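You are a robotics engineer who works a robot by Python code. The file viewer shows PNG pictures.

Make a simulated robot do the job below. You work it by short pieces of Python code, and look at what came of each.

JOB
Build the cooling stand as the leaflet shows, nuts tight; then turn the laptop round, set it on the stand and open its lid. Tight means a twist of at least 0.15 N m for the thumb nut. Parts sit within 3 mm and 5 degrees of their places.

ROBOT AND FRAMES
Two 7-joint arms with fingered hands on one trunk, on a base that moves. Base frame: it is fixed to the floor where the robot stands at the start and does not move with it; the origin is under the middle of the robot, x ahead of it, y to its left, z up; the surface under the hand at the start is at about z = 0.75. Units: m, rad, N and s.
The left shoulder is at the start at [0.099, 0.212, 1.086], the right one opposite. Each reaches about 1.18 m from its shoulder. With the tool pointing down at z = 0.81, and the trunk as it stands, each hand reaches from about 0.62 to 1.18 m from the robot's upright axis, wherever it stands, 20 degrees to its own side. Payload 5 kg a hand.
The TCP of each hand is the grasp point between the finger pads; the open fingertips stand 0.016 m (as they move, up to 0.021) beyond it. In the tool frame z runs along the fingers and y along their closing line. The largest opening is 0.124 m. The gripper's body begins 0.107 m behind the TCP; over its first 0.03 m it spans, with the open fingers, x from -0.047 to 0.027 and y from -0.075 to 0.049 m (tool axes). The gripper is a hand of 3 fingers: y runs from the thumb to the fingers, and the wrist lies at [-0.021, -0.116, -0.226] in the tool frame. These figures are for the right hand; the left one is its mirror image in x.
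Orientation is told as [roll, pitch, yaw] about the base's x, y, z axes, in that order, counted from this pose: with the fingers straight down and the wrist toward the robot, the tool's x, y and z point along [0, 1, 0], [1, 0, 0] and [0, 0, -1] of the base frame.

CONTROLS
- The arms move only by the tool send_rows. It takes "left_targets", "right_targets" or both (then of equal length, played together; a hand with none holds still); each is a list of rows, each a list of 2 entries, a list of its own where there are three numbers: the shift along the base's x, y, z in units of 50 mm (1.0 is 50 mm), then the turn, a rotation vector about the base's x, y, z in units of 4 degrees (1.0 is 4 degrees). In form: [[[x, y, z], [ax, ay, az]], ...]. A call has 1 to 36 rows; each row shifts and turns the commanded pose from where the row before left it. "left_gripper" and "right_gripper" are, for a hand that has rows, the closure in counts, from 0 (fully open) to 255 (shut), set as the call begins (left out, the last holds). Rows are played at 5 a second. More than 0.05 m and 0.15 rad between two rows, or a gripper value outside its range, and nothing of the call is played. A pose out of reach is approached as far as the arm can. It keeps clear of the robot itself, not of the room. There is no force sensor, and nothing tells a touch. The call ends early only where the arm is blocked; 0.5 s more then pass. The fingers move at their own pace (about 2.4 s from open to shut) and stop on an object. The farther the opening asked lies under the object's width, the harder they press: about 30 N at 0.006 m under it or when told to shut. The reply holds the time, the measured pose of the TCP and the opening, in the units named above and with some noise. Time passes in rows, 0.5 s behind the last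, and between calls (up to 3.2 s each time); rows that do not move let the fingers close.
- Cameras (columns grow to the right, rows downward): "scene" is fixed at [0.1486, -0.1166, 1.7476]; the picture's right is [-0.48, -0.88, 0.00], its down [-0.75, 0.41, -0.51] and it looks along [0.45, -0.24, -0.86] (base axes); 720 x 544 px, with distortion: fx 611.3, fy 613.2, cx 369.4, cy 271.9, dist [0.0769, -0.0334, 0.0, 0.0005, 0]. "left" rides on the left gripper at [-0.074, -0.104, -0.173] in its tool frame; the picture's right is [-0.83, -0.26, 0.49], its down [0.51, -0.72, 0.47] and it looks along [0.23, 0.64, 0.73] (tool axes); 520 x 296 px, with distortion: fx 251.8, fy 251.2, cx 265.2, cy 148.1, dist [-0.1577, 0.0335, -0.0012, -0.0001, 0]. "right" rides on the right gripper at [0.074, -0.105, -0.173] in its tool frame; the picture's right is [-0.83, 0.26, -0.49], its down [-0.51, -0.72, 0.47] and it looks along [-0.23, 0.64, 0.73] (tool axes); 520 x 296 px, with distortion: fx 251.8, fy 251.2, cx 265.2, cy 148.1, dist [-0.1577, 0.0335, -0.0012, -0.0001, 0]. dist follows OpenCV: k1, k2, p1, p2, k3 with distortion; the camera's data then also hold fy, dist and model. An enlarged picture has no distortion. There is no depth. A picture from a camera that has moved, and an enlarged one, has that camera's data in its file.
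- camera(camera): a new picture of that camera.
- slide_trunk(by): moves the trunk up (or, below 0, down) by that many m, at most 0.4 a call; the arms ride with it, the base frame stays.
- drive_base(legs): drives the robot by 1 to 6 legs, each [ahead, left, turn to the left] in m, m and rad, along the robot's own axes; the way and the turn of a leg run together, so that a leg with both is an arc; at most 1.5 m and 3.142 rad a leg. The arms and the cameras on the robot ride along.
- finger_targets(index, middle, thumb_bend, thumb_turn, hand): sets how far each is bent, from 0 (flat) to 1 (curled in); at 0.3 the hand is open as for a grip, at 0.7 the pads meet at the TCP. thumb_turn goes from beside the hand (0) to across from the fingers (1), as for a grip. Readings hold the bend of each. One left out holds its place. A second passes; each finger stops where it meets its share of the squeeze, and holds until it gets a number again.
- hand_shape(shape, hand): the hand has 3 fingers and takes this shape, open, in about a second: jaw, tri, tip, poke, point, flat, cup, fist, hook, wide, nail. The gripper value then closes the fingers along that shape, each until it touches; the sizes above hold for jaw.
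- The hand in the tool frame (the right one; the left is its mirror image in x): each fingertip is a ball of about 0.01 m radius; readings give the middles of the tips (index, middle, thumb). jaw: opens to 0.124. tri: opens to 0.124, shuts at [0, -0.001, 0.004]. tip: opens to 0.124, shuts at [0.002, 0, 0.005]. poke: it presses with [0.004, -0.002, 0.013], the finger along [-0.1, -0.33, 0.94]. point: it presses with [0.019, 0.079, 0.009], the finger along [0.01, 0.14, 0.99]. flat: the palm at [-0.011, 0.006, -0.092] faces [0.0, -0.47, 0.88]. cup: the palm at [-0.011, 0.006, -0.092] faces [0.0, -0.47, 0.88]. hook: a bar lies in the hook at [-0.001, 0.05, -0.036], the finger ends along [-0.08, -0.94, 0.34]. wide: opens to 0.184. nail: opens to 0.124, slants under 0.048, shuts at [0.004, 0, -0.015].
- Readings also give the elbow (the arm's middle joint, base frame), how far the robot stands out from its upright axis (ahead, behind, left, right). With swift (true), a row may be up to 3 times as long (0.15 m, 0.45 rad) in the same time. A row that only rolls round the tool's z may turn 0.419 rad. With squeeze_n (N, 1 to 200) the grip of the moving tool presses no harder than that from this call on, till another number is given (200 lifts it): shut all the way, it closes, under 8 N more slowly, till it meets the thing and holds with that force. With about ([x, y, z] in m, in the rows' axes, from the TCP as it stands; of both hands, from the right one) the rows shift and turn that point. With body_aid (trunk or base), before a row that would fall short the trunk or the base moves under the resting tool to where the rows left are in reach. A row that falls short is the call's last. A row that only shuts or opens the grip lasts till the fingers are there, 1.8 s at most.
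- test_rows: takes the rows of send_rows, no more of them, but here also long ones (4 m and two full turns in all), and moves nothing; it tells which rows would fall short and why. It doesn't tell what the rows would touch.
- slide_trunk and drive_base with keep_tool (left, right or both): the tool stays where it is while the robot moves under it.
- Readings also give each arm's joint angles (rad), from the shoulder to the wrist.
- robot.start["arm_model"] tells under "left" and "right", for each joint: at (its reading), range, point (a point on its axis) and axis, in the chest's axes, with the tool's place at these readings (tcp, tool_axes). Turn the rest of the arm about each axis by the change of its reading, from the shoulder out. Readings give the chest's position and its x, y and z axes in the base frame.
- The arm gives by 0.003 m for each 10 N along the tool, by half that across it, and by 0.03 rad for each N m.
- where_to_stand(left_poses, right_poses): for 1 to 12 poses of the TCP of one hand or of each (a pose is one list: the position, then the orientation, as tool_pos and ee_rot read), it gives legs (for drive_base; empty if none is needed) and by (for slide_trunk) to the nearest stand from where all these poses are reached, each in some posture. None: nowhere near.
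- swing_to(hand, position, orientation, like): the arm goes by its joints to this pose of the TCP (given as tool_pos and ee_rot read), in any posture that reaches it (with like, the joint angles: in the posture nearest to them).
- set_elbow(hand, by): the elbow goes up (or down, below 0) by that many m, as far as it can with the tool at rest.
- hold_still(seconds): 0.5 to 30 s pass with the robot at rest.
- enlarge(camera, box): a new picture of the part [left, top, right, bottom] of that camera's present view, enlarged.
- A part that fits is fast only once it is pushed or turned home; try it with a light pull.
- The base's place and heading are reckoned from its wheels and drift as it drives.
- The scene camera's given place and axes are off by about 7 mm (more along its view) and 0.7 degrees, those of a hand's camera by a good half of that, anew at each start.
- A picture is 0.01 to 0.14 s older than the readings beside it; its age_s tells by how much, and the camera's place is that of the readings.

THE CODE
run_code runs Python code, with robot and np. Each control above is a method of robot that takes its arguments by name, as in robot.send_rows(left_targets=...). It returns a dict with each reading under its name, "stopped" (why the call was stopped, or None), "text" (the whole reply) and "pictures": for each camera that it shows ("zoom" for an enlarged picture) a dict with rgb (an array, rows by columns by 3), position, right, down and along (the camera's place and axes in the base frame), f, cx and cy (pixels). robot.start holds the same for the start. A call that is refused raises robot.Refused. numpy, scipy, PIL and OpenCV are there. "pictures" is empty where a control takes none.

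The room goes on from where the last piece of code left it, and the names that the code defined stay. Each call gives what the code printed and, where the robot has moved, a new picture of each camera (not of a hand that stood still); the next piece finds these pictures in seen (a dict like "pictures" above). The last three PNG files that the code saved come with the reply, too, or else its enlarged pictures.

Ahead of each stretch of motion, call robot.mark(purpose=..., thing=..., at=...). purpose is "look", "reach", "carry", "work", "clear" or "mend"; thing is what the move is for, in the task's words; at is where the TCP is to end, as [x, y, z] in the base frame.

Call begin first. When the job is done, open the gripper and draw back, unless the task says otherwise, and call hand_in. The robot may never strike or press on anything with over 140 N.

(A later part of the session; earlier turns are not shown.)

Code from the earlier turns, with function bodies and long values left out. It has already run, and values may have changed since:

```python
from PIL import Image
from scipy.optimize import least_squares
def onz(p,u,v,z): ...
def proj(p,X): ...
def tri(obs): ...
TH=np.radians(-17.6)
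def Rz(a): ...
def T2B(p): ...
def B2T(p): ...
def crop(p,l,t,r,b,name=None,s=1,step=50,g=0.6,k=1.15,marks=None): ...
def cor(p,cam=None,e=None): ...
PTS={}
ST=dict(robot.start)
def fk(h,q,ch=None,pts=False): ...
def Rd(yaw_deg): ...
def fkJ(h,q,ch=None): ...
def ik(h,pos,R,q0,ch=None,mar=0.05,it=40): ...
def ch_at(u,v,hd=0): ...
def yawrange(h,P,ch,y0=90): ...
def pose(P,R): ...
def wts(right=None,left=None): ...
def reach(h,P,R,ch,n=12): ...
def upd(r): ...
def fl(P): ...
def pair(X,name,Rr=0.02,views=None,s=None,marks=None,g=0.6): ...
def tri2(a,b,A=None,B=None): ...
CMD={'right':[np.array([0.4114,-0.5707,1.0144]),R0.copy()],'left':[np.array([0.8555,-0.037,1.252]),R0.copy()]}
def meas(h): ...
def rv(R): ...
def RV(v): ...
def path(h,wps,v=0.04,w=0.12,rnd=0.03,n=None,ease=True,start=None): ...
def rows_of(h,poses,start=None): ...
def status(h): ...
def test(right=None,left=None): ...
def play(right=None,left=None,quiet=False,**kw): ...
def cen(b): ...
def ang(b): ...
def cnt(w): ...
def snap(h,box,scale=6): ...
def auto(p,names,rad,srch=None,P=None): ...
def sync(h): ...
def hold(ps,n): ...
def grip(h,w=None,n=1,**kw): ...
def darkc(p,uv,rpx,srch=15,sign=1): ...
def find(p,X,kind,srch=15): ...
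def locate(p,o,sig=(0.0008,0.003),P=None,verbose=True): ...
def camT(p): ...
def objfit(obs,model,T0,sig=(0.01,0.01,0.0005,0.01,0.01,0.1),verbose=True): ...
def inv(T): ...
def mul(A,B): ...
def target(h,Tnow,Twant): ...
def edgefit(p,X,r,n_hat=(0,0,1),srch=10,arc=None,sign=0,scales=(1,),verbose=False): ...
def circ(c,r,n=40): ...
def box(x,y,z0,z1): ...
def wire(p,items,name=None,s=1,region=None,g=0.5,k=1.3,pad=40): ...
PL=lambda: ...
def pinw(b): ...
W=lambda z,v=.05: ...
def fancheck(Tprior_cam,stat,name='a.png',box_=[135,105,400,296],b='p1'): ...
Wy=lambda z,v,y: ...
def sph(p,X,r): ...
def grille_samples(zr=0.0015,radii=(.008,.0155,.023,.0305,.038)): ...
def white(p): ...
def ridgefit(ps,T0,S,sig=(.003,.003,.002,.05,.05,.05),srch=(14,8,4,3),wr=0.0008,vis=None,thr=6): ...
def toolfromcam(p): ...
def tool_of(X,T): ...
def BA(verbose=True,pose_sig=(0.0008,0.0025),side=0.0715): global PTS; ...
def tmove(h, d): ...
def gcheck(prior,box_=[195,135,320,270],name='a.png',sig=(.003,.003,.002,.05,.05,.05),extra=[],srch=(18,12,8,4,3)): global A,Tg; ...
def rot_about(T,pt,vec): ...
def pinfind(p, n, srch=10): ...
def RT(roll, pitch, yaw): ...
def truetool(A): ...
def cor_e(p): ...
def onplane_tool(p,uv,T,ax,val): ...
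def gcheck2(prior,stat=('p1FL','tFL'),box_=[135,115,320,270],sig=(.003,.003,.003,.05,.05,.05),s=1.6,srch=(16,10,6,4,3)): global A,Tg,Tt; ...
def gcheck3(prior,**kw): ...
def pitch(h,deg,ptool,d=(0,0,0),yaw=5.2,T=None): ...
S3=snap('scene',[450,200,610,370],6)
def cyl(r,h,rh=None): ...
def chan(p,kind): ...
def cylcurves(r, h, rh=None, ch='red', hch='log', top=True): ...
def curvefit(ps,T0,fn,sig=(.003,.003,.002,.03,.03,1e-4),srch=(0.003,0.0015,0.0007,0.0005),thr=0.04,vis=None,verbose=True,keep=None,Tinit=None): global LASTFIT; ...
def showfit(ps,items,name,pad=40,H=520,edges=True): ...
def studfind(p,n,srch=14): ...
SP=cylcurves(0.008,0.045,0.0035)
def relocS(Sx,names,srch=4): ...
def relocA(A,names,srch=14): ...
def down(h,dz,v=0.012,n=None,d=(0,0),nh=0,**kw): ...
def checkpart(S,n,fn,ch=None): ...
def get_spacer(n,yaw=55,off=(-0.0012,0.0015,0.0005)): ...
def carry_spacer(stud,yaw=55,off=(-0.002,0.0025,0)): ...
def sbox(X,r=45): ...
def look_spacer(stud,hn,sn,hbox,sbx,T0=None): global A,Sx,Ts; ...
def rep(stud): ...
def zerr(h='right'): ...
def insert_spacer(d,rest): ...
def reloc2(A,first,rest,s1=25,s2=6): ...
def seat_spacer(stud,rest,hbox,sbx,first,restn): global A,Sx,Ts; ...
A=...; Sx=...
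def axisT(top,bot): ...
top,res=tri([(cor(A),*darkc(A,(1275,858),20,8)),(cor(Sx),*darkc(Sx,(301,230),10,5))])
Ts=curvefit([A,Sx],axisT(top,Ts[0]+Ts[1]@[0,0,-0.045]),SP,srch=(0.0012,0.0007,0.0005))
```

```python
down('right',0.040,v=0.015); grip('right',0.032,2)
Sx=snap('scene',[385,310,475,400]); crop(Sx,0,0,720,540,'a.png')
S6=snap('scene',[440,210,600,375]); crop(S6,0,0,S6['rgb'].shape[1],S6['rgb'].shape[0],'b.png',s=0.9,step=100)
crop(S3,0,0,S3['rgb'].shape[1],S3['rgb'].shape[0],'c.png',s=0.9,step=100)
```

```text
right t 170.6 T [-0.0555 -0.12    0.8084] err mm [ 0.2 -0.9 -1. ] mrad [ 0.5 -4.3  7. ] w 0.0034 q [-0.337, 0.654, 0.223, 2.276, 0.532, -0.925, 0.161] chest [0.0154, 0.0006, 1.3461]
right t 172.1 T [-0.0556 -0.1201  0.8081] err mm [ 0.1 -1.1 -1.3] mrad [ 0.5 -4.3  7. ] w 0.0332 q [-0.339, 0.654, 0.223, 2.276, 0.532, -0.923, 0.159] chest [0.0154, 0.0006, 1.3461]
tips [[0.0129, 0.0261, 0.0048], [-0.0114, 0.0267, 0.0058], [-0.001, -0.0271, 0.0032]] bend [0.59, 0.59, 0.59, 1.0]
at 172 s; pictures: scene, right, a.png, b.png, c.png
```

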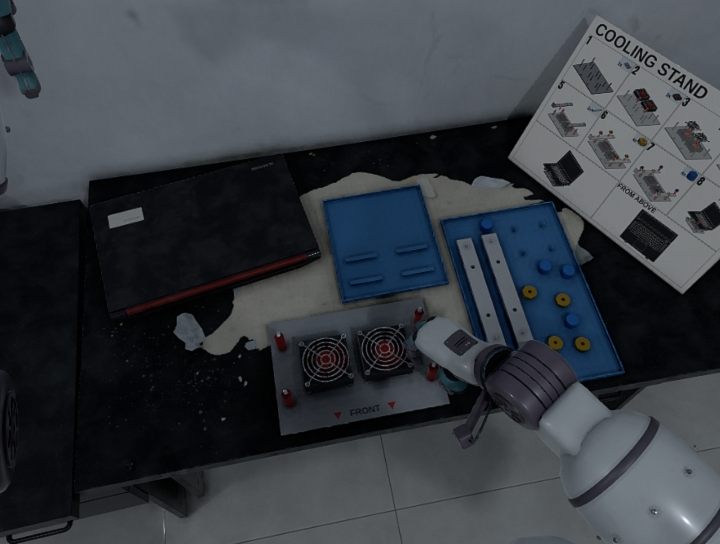

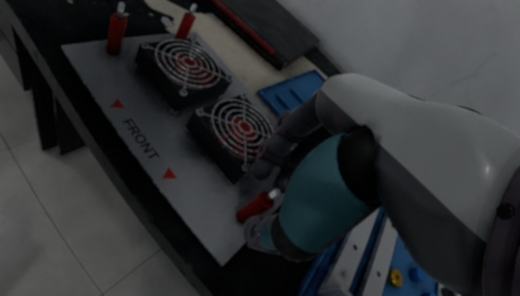

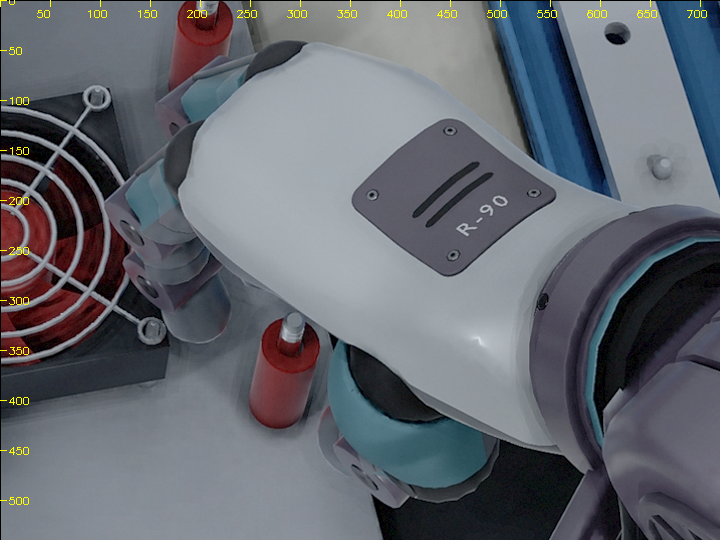

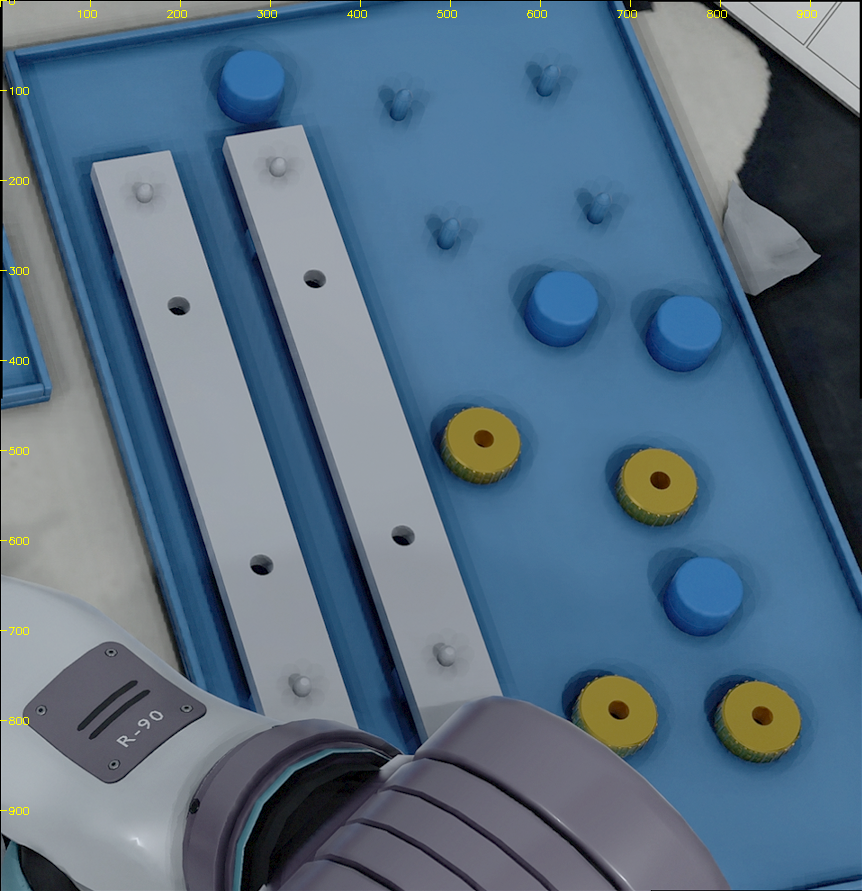

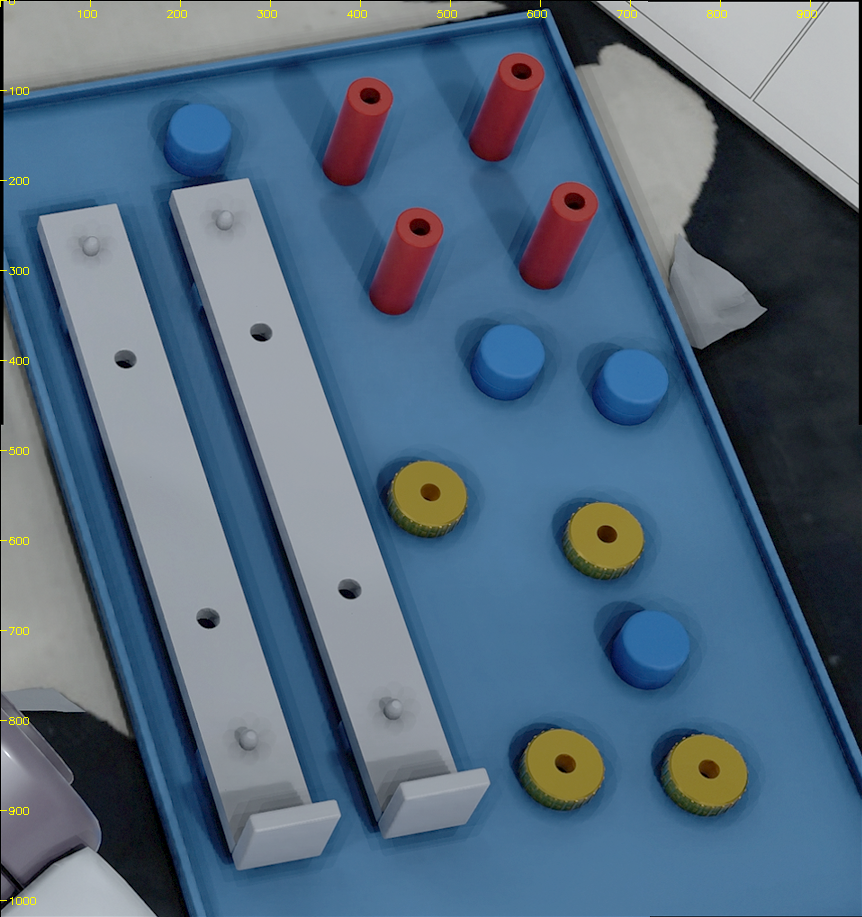

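```python
a=crop(S3,20,180,320,420,None,s=2.4,step=20); b=crop(S3,230,760,560,1000,None,s=2.4,step=20)
Image.fromarray(np.hstack([a,b])).save('a.png')
q=cor(S3)
for nm,uv in dict(r1_bl=(44,240),r1_br=(130,227),r2_bl=(190,211),r2_br=(276,198)).items(): print(nm,B2T(onz(q,*uv,0.769)))
print([ (n,B2T(PTS[n])) for n in ['r1b','r1f','r2b','r2f']])
```

```text
r1_bl [ 0.2001 -0.2302  0.769 ]
r1_br [ 0.1997 -0.2581  0.769 ]
r2_bl [ 0.2019 -0.2784  0.769 ]
r2_br [ 0.2015 -0.3066  0.769 ]
[('r1b', array([ 0.1384, -0.244 ,  0.769 ])), ('r1f', array([ 0.0384, -0.2441,  0.769 ])), ('r2b', array([ 0.1399, -0.2926,  0.769 ])), ('r2f', array([ 0.0399, -0.2928,  0.769 ]))]
at 172 s; pictures: a.png
```

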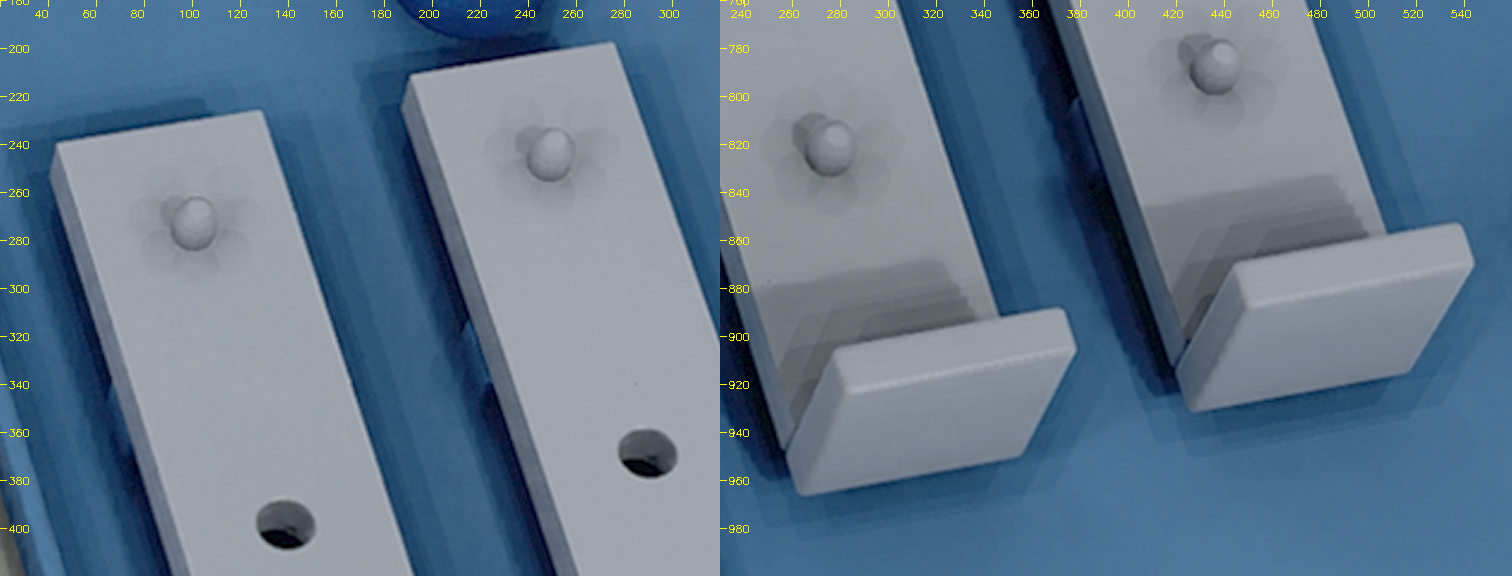

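```python
obs={'r1':dict(bl=(44,240),br=(130,226.5),blb=(40.5,254),ltbl=(277.5,905.5),ltbr=(373,888),ltfl=(283,924),ltfr=(379,906),lbfl=(263,967),lbfr=(355,950),pb=(103,267),pf=(277.5,816),pb0=(101,276),pf0=(275,824.5)),
     'r2':dict(bl=(190,211),br=(276,198),blb=(187,225),ltbl=(445,869.5),ltbr=(539,852.5),ltfl=(450.5,888),ltfr=(545,871),lbfl=(427,932),lbfr=(517,915),pb=(251.5,238),pf=(440,782.5),pb0=(249,247.5),pf0=(436.5,791))}
def railpts(x):
    xb,w,t,xl,tl,hl,xp,hp,xpf=x
    return dict(bl=(xb,w,0),br=(xb,-w,0),blb=(xb,w,-t),ltbl=(xl+tl,w,hl),ltbr=(xl+tl,-w,hl),ltfl=(xl,w,hl),ltfr=(xl,-w,hl),lbfl=(xl,w,-t),lbfr=(xl,-w,-t),pb=(xp,0,hp),pf=(xpf,0,hp),pb0=(xp,0,0),pf0=(xpf,0,0))
def railT(n):
    a,b=PTS[n+'b'],PTS[n+'f']; d=a-b; return (a+b)/2,Rz(np.arctan2(d[1],d[0]))
def f(x):
    r=[]
    for n,o in obs.items():
        T=railT(n); M=railpts(x)
        r+=[proj(q,T[0]+T[1]@np.array(M[k]))-o[k] for k in o]
    return np.ravel(r)
s=least_squares(f,[.112,.014,.008,-.125,.006,.02,.097,.008,-.09],x_scale=0.001); print(s.x.round(4),s.fun.round(1)); RX=s.x
```

```text
[ 0.1116  0.0138  0.0076 -0.1339  0.0055  0.0253  0.0951  0.0059 -0.095 ] [-0.2  0.2 -1.6 -0.3  0.5 -0.8  0.  -0.1 -0.  -0.1  0.2 -0.5 -0.1 -0.1 -0.1  0.4  1.   0.1 -0.5 -0.3  0.9  0.4 -1.   0.7 -0.2  0.1  1.5  0.9 -0.7
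 -0.   0.8 -0.  -1.   0.5 -0.3  0.1 -0.4 -0.1 -0.  -0.6 -1.6  0.5  0.7  0.4 -0.1 -0.1 -0.5  0.  -0.7  0.5 -1.3 -0.1]
at 172 s; pictures: none, as the robot has not moved
```

```python
A=snap('right',[160,100,330,270]); reloc2(A,['p2FR','p2FL'],[],s1=14,s2=5)
crop(A,0,0,A['rgb'].shape[1],A['rgb'].shape[0],'a.png',s=0.9,step=50)
Tt=truetool(A)
tips=np.array(ST['right_fingertips'])
print([proj(cor(Sx),Tt[0]+Tt[1]@t) for t in tips],[proj(cor(A),Tt[0]+Tt[1]@t) for t in tips])
```

```text
view e [-0.0002 -0.     -0.0011  0.0008 -0.0018 -0.0002] res px {'p2FR': 0.5, 'p2FL': 0.6}
[array([193.4094, 308.2447]), array([261.2999, 257.5581]), array([356.6922, 433.9686])] [array([677.073, 431.456]), array([805.2613, 507.5207]), array([658.733 , 796.6232])]
at 172 s; pictures: a.png
```

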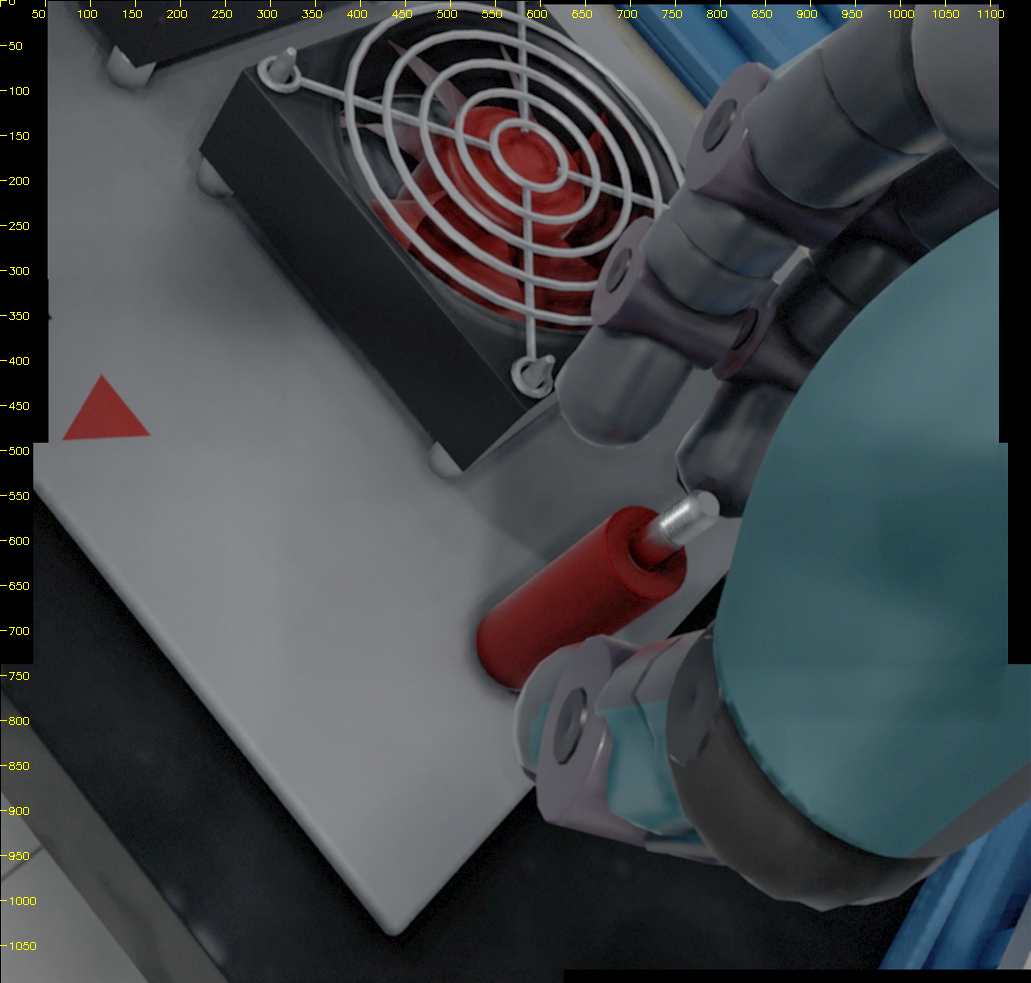

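```python
for nm,a,s in [('idx distal',(688,299),(148,293)),('idx mid',(799,136),(133,232)),('thumb distal',(634,805),(368,476))]:
    X,res=tri([(cor(A),*a),(cor(Sx),*s)]); print(nm,(1000*tool_of(X,Tt)).round(1),res)
print(tips*1000)
```

```text
idx distal [ 24.8  33.3 -14.2] [0.0005, 0.0005]
idx mid [ 26.1  43.6 -42.7] [0.0002, 0.0002]
thumb distal [ 10.9 -40.  -20.9] [0.0005, 0.0005]
[[ 12.9  26.1   4.8]
 [-11.4  26.7   5.8]
 [ -1.  -27.1   3.2]]
at 172 s; pictures: none, as the robot has not moved
```

```python
T2=railT('r2'); print(B2T(T2[0]),np.degrees(rv(Rz(TH).T@T2[1])))
for n in ['r1b','r1f','r2b','r2f']: print(n,(find(S6,PTS[n],'r',6)-proj(cor(S6),PTS[n])).round(1),(find(S3,PTS[n],'r',6)-proj(cor(S3),PTS[n])).round(1))
Gr=T2[0]+T2[1]@[0.010,-0.001,0.0032]
robot.mark(purpose='reach',thing='rail',at=fl(Gr))
P0,Rn=CMD['right']
ps=path('right',[(P0+[0,0,0.05],Rn),(T2B([-0.01,-0.17,0.875]),Rd(42)),(Gr+Rz(TH)@[-0.015,0.015,0.06],Rd(86)),(Gr+Rz(TH)@[0,0.002,0.026],Rd(90))],v=0.035,w=0.13,rnd=0.02)
print(len(ps),test(ps))
```

```text
[ 0.0899 -0.2927  0.769 ] [0.     0.     0.0823]
r1b [-0.2  0.7] [-0.2  0.4]
r1f [0.  0.9] [0.3 1. ]
r2b [-0.2  0.3] [-0.1  0.5]
r2f [-0.1  1. ] [0.  0.9]
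13 every row is in reach
right fingertips at the last pose, as now bent (base frame): [[0.508, -0.563, 0.793], [0.532, -0.57, 0.793], [0.506, -0.618, 0.795]]
at 172 s; pictures: scene
```

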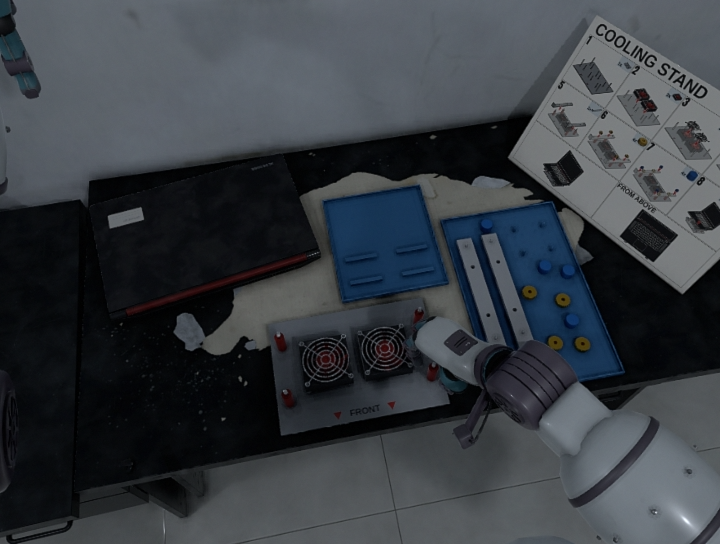

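```python
play(hold(ps,1))
A=snap('right',[60,110,330,296])
crop(A,0,0,A['rgb'].shape[1],A['rgb'].shape[0],'a.png',s=0.55,step=100,marks=[proj(cor(A),PTS[n]) for n in PTS if n[0] in 'rn'])
Sx=snap('scene',[450,225,570,315]); crop(Sx,0,0,720,540,'b.png')
print(ST['right_fingertips'],ST['right_elbow'])
```

```text
right t 175.1 T [ 0.0995 -0.2924  0.7972] err mm [-0.4 -0.7 -1. ] mrad [8.  2.  7.3] w 0.0335 q [0.274, 1.086, -0.112, 1.396, 1.768, -1.318, -1.518] chest [0.0164, 0.0001, 1.3451]
[[0.0129, 0.0261, 0.0048], [-0.0114, 0.0267, 0.0058], [-0.001, -0.0271, 0.0032]] [0.071, -0.6306, 1.1161]
at 175 s; pictures: scene, right, a.png, b.png
```

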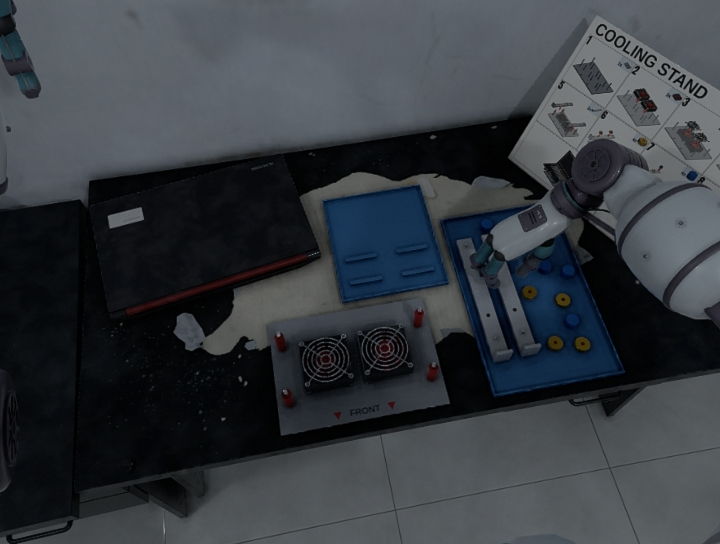

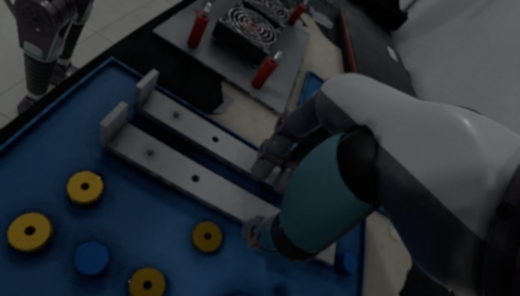

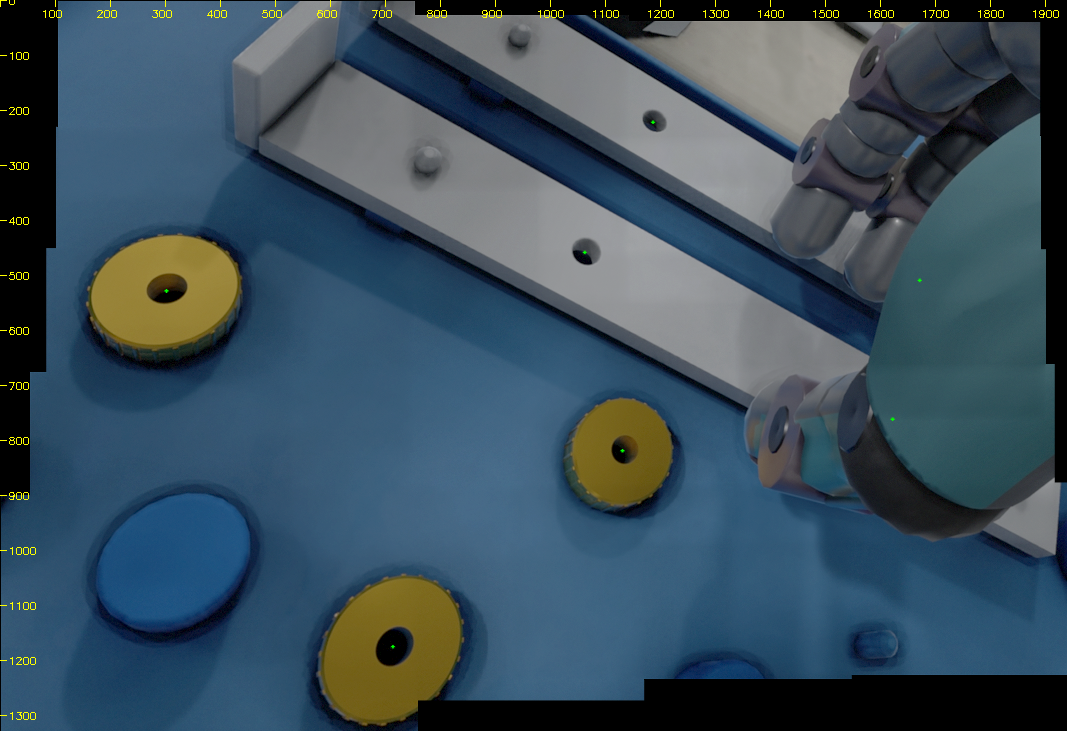

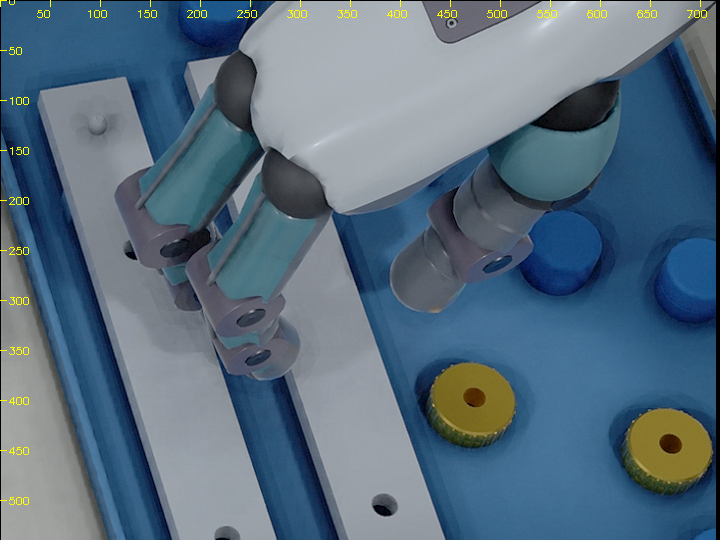

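```python
def holefind(p,X,r,srch=8): return edgefit(p,X,r,srch=srch,sign=1)
o={n:holefind(A,PTS[n],0.0037 if n[0]=='r' else 0.003) for n in ['r1f','r2f','n1','n2','n3']}
locate(A,o); Tt=truetool(A); print(B2T(Tt[0]),np.degrees(Rz(TH).T@rv(Tt[1]@Rd(90).T)))
tips=np.array(ST['right_fingertips'])
a=wire(A,[((np.zeros(3),np.eye(3)),[sph(A,Tt[0]+Tt[1]@tips[0],0.0088),sph(A,Tt[0]+Tt[1]@tips[1],0.0088)],(0,255,0))],None,s=1.5)
b=wire(Sx,[((np.zeros(3),np.eye(3)),[sph(Sx,Tt[0]+Tt[1]@tips[0],0.0088),sph(Sx,Tt[0]+Tt[1]@tips[2],0.0105)],(0,255,0))],None,s=2)
H=max(a.shape[0],b.shape[0]); Image.fromarray(np.hstack([np.pad(x,((0,H-x.shape[0]),(0,0),(0,0))) for x in (a,b)])).save('a.png')
```

```text
view e [-0.0001  0.      0.0005  0.0006 -0.0027 -0.0043] res px {'r1f': 2.1, 'r2f': 0.5, 'n1': 0.5, 'n2': 2.5, 'n3': 2.7}
[ 0.0987 -0.2921  0.7974] [0.5382 0.2498 0.6833]
at 175 s; pictures: a.png
```

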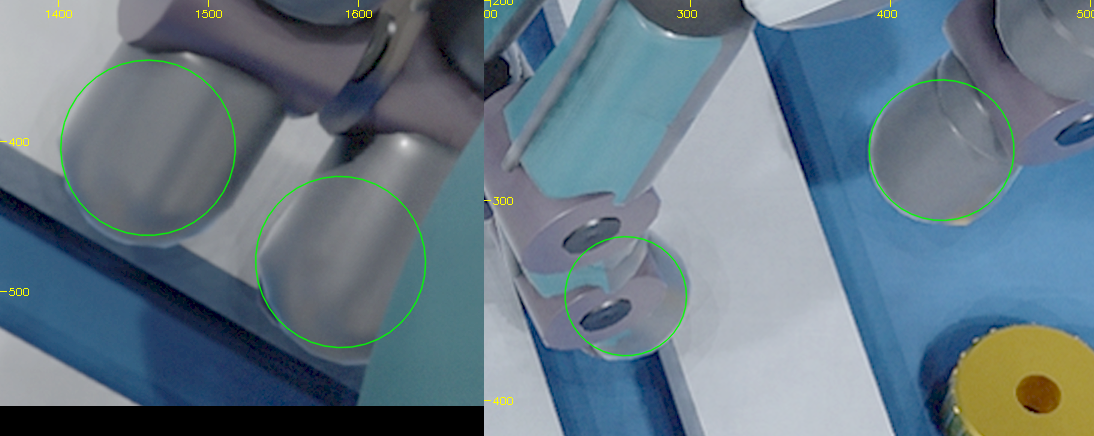

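```python
Tw=(T2B([0.100,-0.2947,0.7724]),Rd(90))
G=target('right',Tt,Tw)
play(path('right',[(G[0]+[0,0,0.014],G[1]),G],v=0.008,rnd=0.002))
print(ST['right_fingertips'])
A=snap('right',[130,110,330,270]); Sx=snap('scene',[450,225,570,315]); crop(Sx,0,0,720,540,'b.png')
crop(A,0,0,A['rgb'].shape[1],A['rgb'].shape[0],'a.png',s=0.7,step=100,marks=[proj(cor(A),PTS[n]) for n in PTS if n[0] in 'rn'])
```

```text
right t 176.6 T [ 0.1012 -0.2947  0.7762] err mm [ 0.  -0.4  3. ] mrad [ 8.4 -1.7  6.2] w 0.0331 q [0.284, 1.059, -0.126, 1.363, 1.742, -1.297, -1.543] chest [0.0148, 0.0001, 1.3453]
[[0.0129, 0.0261, 0.0048], [-0.0123, 0.0238, 0.0043], [-0.001, -0.0271, 0.0032]]
at 177 s; pictures: scene, right, b.png, a.png
```

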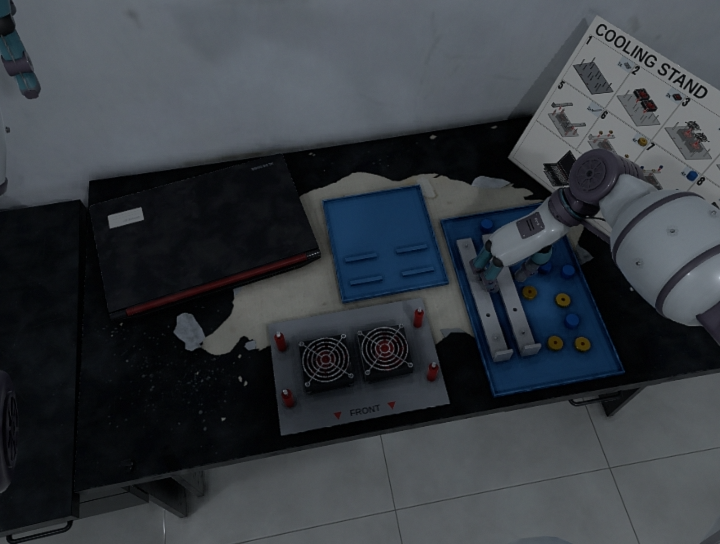

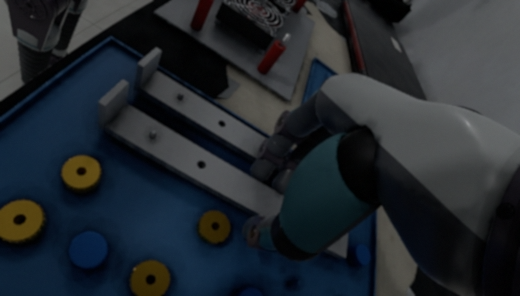

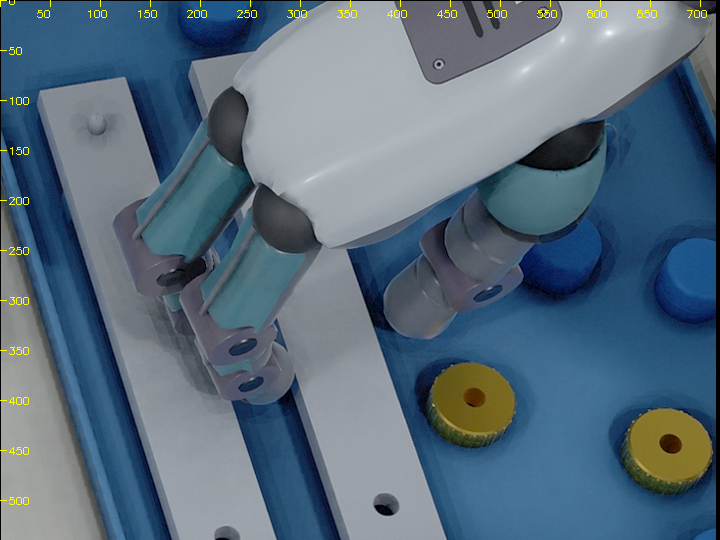

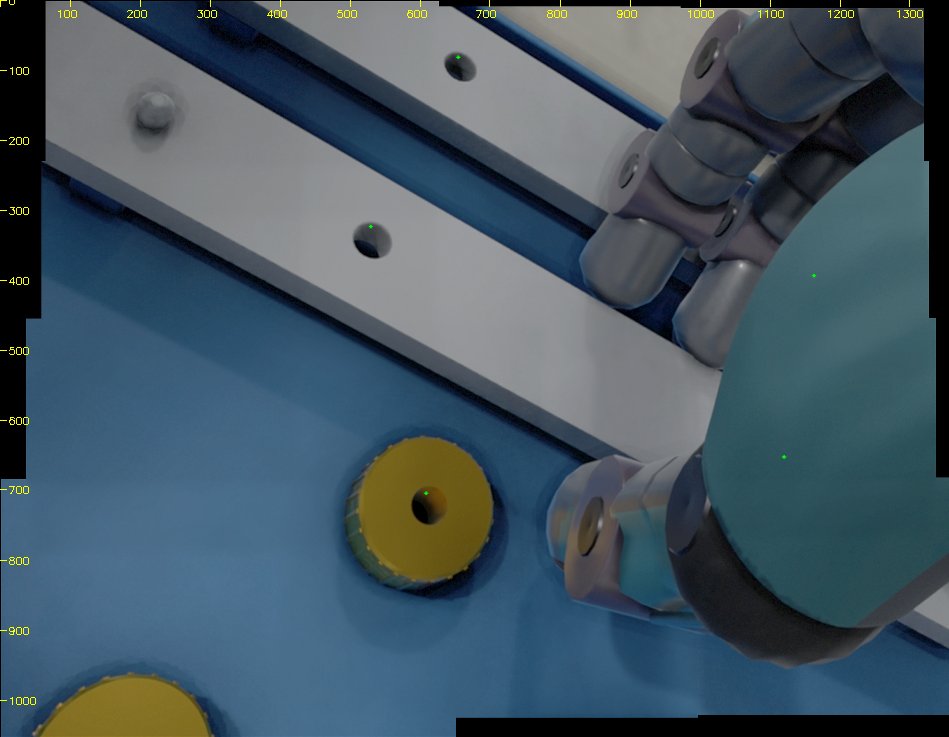

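```python
o={n:holefind(A,PTS[n],0.0037 if n[0]=='r' else 0.003,22) for n in ['r1f','r2f','n1']}
locate(A,o,sig=(0.0015,0.004)); Tt=truetool(A); print(B2T(Tt[0]),np.degrees(Rz(TH).T@rv(Tt[1]@Rd(90).T)))
tips=np.array(ST['right_fingertips']); print([B2T(Tt[0]+Tt[1]@t) for t in tips])
def showtips(A,Sx,Tt,name='a.png',rr=(0.0088,0.0088,0.0105)):
    tips=np.array(ST['right_fingertips']); ims=[]
    for p,s in ((A,1.2),(Sx,2.2)):
        ims.append(wire(p,[((np.zeros(3),np.eye(3)),[sph(p,Tt[0]+Tt[1]@tips[k],rr[k]) for k in range(3)],(0,255,0))],None,s=s))
    H=max(a.shape[0] for a in ims); Image.fromarray(np.hstack([np.pad(x,((0,H-x.shape[0]),(0,0),(0,0))) for x in ims])).save(name)
showtips(A,Sx,Tt)
for n in ['r1f','r2f']: print(n,(holefind(Sx,PTS[n],0.0037,4)-proj(cor(Sx),PTS[n])).round(1))
```

```text
view e [ 0.0002 -0.0029  0.0003 -0.0016 -0.0026 -0.0013] res px {'r1f': 1.3, 'r2f': 1.9, 'n1': 0.8}
[ 0.1012 -0.2953  0.7762] [-0.158  -0.3435 -0.2001]
[array([ 0.0885, -0.2691,  0.7712]), array([ 0.1137, -0.2715,  0.7719]), array([ 0.1022, -0.3224,  0.7731])]
r1f [-0.5  0. ]
r2f [ 1.2 -0.2]
at 177 s; pictures: a.png
```

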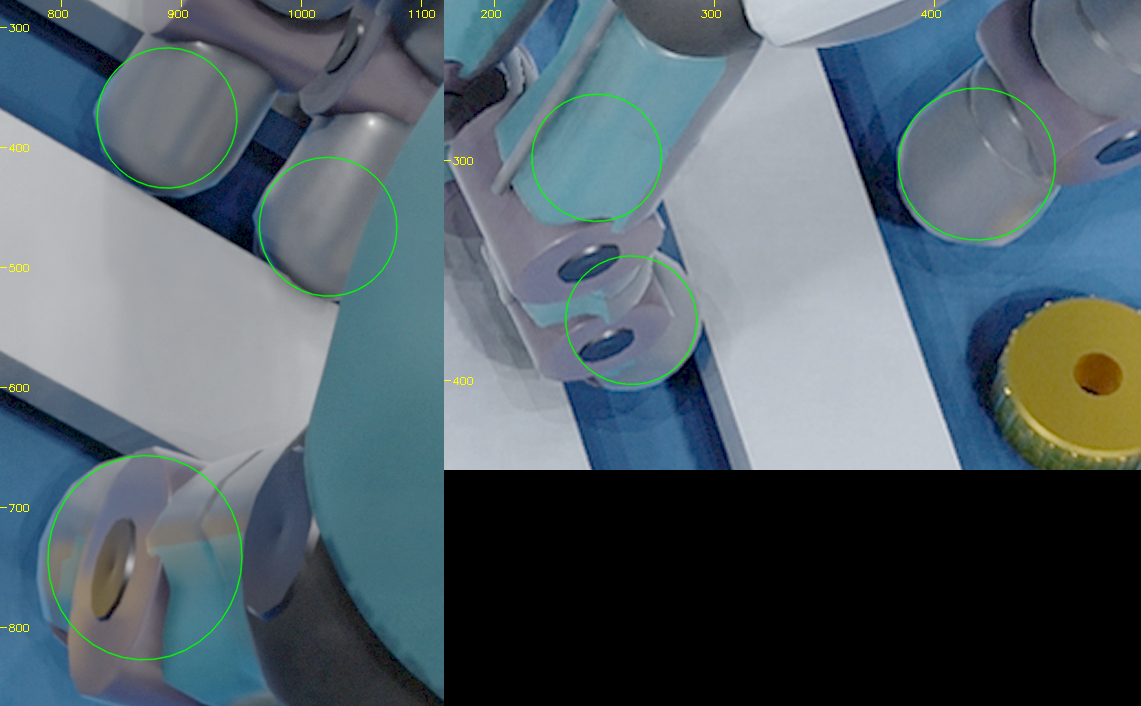

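```python
play(hold(path('right',[tmove('right',[0,-0.0025,0.0003])],n=2),1))
print(ST['right_fingertips'])
A=snap('right',[130,110,330,270]); Sx=snap('scene',[450,225,570,315])
for n in ['r1f','r2f']: print(n,(holefind(Sx,PTS[n],0.0037,9)-proj(cor(Sx),PTS[n])).round(1))
o={n:holefind(A,PTS[n],0.0037 if n[0]=='r' else 0.003,22) for n in ['r1f','n1']}
locate(A,o,sig=(0.0015,0.004)); Tt=truetool(A); print(B2T(Tt[0]),np.degrees(Rz(TH).T@rv(Tt[1]@Rd(90).T)))
tips=np.array(ST['right_fingertips']); print([B2T(Tt[0]+Tt[1]@t) for t in tips]); showtips(A,Sx,Tt)
```

```text
right t 177.2 T [ 0.1014 -0.2974  0.776 ] err mm [ 0.2 -0.6  2.5] mrad [ 8.4 -1.7  6.2] w 0.0332 q [0.283, 1.059, -0.124, 1.36, 1.744, -1.299, -1.546] chest [0.0151, -0.0001, 1.3452]
[[0.0129, 0.0261, 0.0048], [-0.0123, 0.0265, 0.0048], [-0.001, -0.0271, 0.0032]]
r1f [-0.5  0. ]
r2f [ 4.  -0.8]
view e [-0.0001 -0.0009 -0.0003  0.0018 -0.001  -0.0013] res px {'r1f': 0.1, 'n1': 0.1}
[ 0.1015 -0.2973  0.7751] [ 0.0936 -0.3435 -0.0804]
[array([ 0.0886, -0.2711,  0.7702]), array([ 0.1138, -0.2708,  0.7704]), array([ 0.1024, -0.3244,  0.7718])]
at 177 s; pictures: scene, a.png
```

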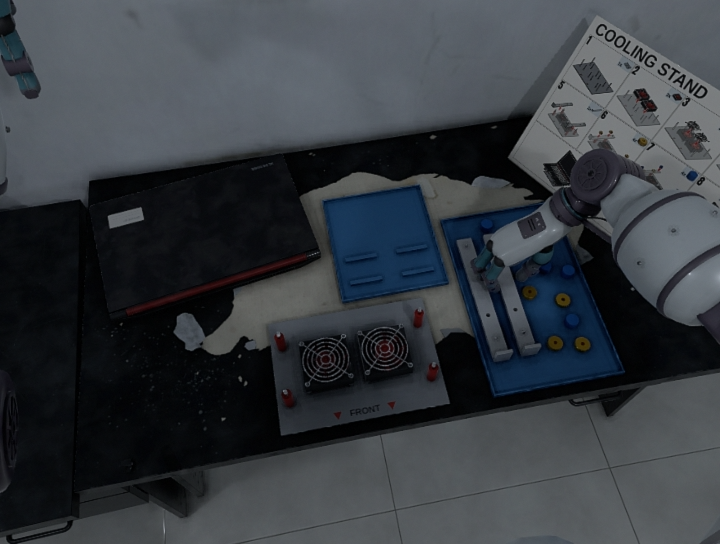

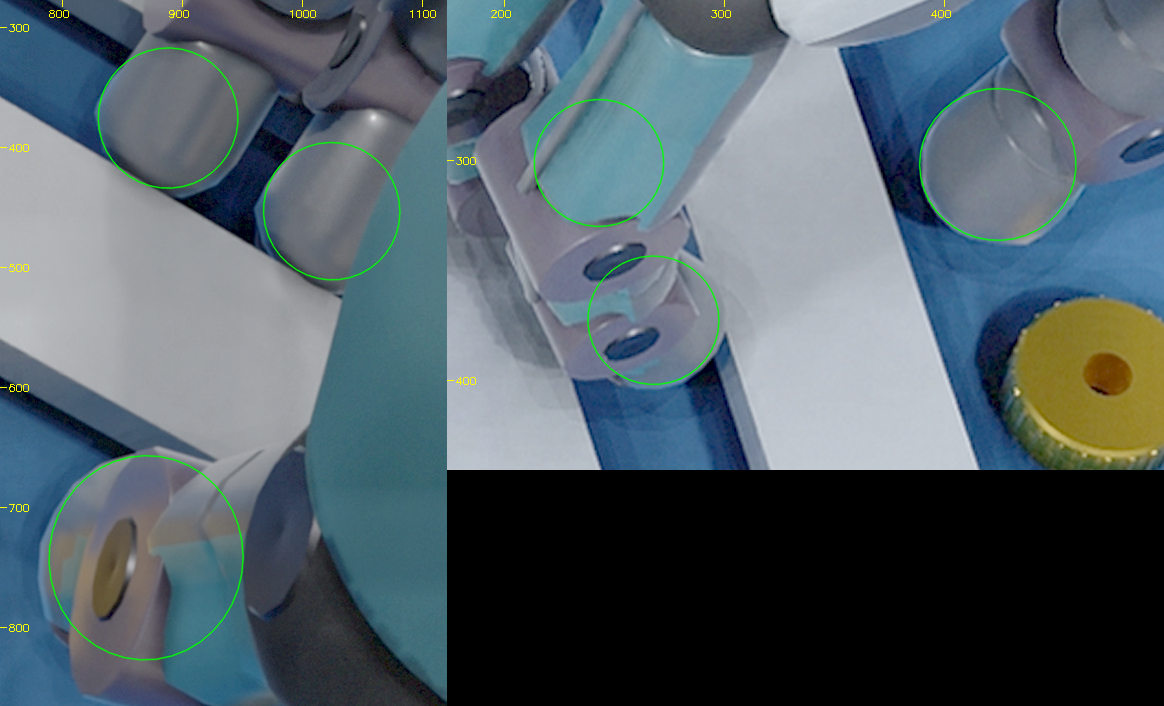

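```python
play(hold(path('right',[tmove('right',[0,0,-0.0027])],n=1),1))
print(ST['right_fingertips'])
if zerr()<4:
    grip('right',None,1,squeeze_n=18)
A=snap('right',[130,110,330,270]); Sx=snap('scene',[450,225,570,315])
for n in ['r1f','r2f']: print(n,(holefind(Sx,PTS[n],0.0037,14)-proj(cor(Sx),PTS[n])).round(1))
o={n:holefind(A,PTS[n],0.0037 if n[0]=='r' else 0.003,22) for n in ['r1f','n1']}
locate(A,o,sig=(0.0015,0.004)); Tt=truetool(A); print(B2T(Tt[0]),np.degrees(Rz(TH).T@rv(Tt[1]@Rd(90).T)))
tips=np.array(ST['right_fingertips']); print([B2T(Tt[0]+Tt[1]@t) for t in tips]); showtips(A,Sx,Tt)
```

```text
right t 177.7 T [ 0.103  -0.2975  0.7738] err mm [ 1.9 -0.7  3. ] mrad [10.3 -3.7  6.3] w 0.0332 q [0.286, 1.058, -0.124, 1.354, 1.744, -1.299, -1.552] chest [0.0146, 0.0001, 1.3453]
[[0.0129, 0.0261, 0.0048], [-0.0115, 0.0253, 0.0047], [-0.001, -0.0271, 0.0032]]
right t 179.1 T [ 0.1019 -0.2966  0.7721] err mm [0.7 0.2 1.3] mrad [ 8.4 -1.7  6.2] w 0.024 q [0.286, 1.056, -0.127, 1.354, 1.742, -1.299, -1.55] chest [0.015, -0.0, 1.3452]
tips [[0.0121, 0.0233, 0.0054], [-0.0122, 0.022, 0.0048], [0.0, -0.0204, 0.0034]] bend [0.62, 0.63, 0.63, 1.0]
r1f [-4.8  1. ]
r2f [ 8.  -1.5]
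view e [-0.0003 -0.0006  0.0013  0.0012 -0.0024 -0.0041] res px {'r1f': 0.3, 'n1': 0.3}
[ 0.1021 -0.2963  0.7708] [-0.0236 -0.3429  0.0355]
[array([ 0.09  , -0.273 ,  0.7654]), array([ 0.1143, -0.2743,  0.7661]), array([ 0.1021, -0.3167,  0.7674])]
at 179 s; pictures: scene, right, a.png
```

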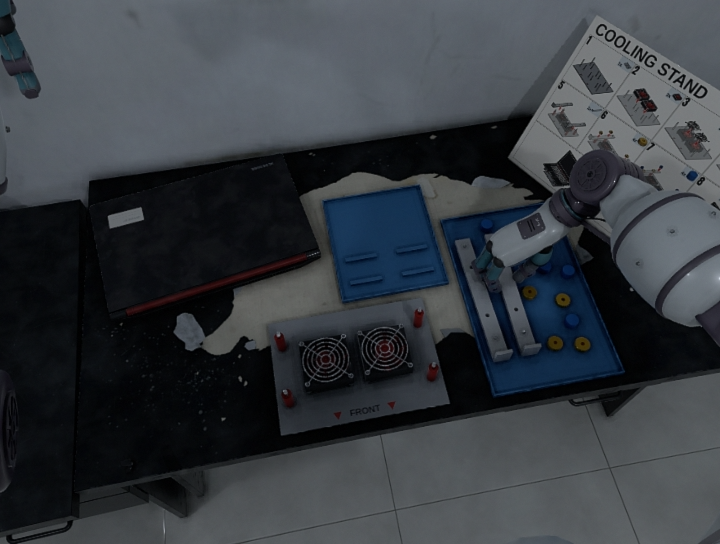

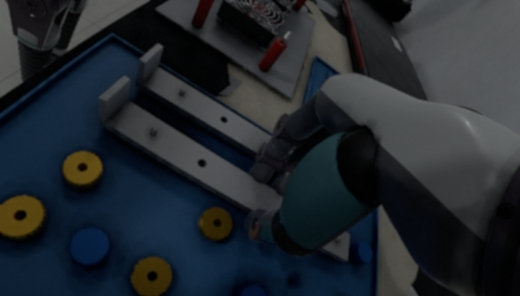

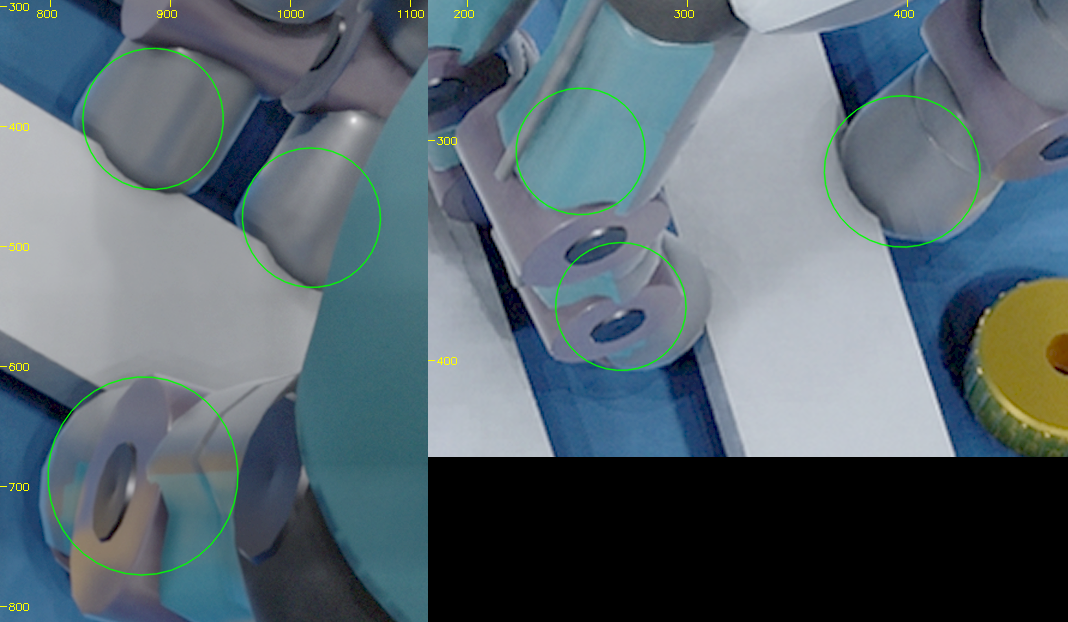

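```python
robot.mark(purpose='carry',thing='rail',at=fl(T2B([0.01,0.12,0.812])))
play(path('right',[tmove('right',[0,0,0.03])],v=0.009))
print(ST['right_fingertips'])
def seg(a,b,nrm,ch,step=0.004):
    a,b=np.array(a,float),np.array(b,float); n=max(3,int(np.linalg.norm(b-a)/step)); t=np.linspace(.08,.92,n)[:,None]
    return a+t*(b-a),np.tile((b-a)/np.linalg.norm(b-a),(n,1)),np.tile(np.array(nrm,float),(n,1)),ch
XB,RW,RT_,XL,TL,HL=0.1116,0.014,0.008,-0.134,0.0057,0.025
def railcurves(c):
    out=[]
    for s in (-1,1):
        out.append(seg((XL+TL+0.01,s*RW,0),(XB,s*RW,0),(0,s,0),'log'))
        out.append(seg((XL,s*RW,HL),(XL+TL,s*RW,HL),(0,s,0),'|log',0.002))
    out.append(seg((XB,-RW,0),(XB,RW,0),(1,0,0),'log',0.002))
    out.append(seg((XL,-RW,HL),(XL,RW,HL),(-1,0,0),'|log',0.003)); out.append(seg((XL+TL,-RW,HL),(XL+TL,RW,HL),(1,0,0),'|log',0.003))
    a=np.linspace(0,2*np.pi,32,endpoint=False); n=np.c_[np.cos(a),np.sin(a),0*a]
    for x in (-.05,.05): out.append((n*0.0036+[x,0,0],np.c_[-np.sin(a),np.cos(a),0*a],-n,'log'))
    return out
RAILW=[[(XL+TL,RW,0),(XB,RW,0),(XB,-RW,0),(XL+TL,-RW,0),(XL+TL,-RW,HL),(XL+TL,RW,HL),(XL+TL,RW,0)],[(XL+TL,-RW,HL),(XL,-RW,HL),(XL,RW,HL),(XL+TL,RW,HL)],[(XL,RW,HL),(XL,RW,-RT_),(XL,-RW,-RT_),(XL,-RW,HL)],circ((.05,0,0),.0036),circ((-.05,0,0),.0036)]
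A=snap('right',[80,80,370,280]); Sx=snap('scene',[470,215,570,365])
o={n:holefind(A,PTS[n],0.003,22) for n in ['n3','n1']}
locate(A,o,sig=(0.0015,0.004)); Tt=truetool(A)
Tr=curvefit([A,Sx],(T2B([0.0899,-0.2955,Tt[0][2]-0.003]),Rz(TH)),railcurves,sig=(.003,.003,.003,.05,.05,.03),thr=0.03)
showfit([A,Sx],[(Tr,RAILW,(0,255,0))],'a.png',H=700)
```

```text
right t 180.4 T [ 0.1012 -0.2983  0.8012] err mm [ 0.  -1.5  0.4] mrad [ 3.4 -1.6  8.3] w 0.0233 q [0.262, 1.093, -0.096, 1.407, 1.758, -1.307, -1.508] chest [0.0161, 0.0, 1.3457]
[[0.0121, 0.0233, 0.0054], [-0.0124, 0.0219, 0.0047], [0.0, -0.0204, 0.0034]]
view e [-0.0011 -0.0004 -0.0005  0.0016 -0.0026 -0.0019] res px {'n3': 0.1, 'n1': 0.1}
fit T [ 0.0898 -0.297   0.7963] rot deg [-0.21 -2.68 -1.43] n [133, 127] med res px 0.69
at 180 s; pictures: scene, right, a.png
```

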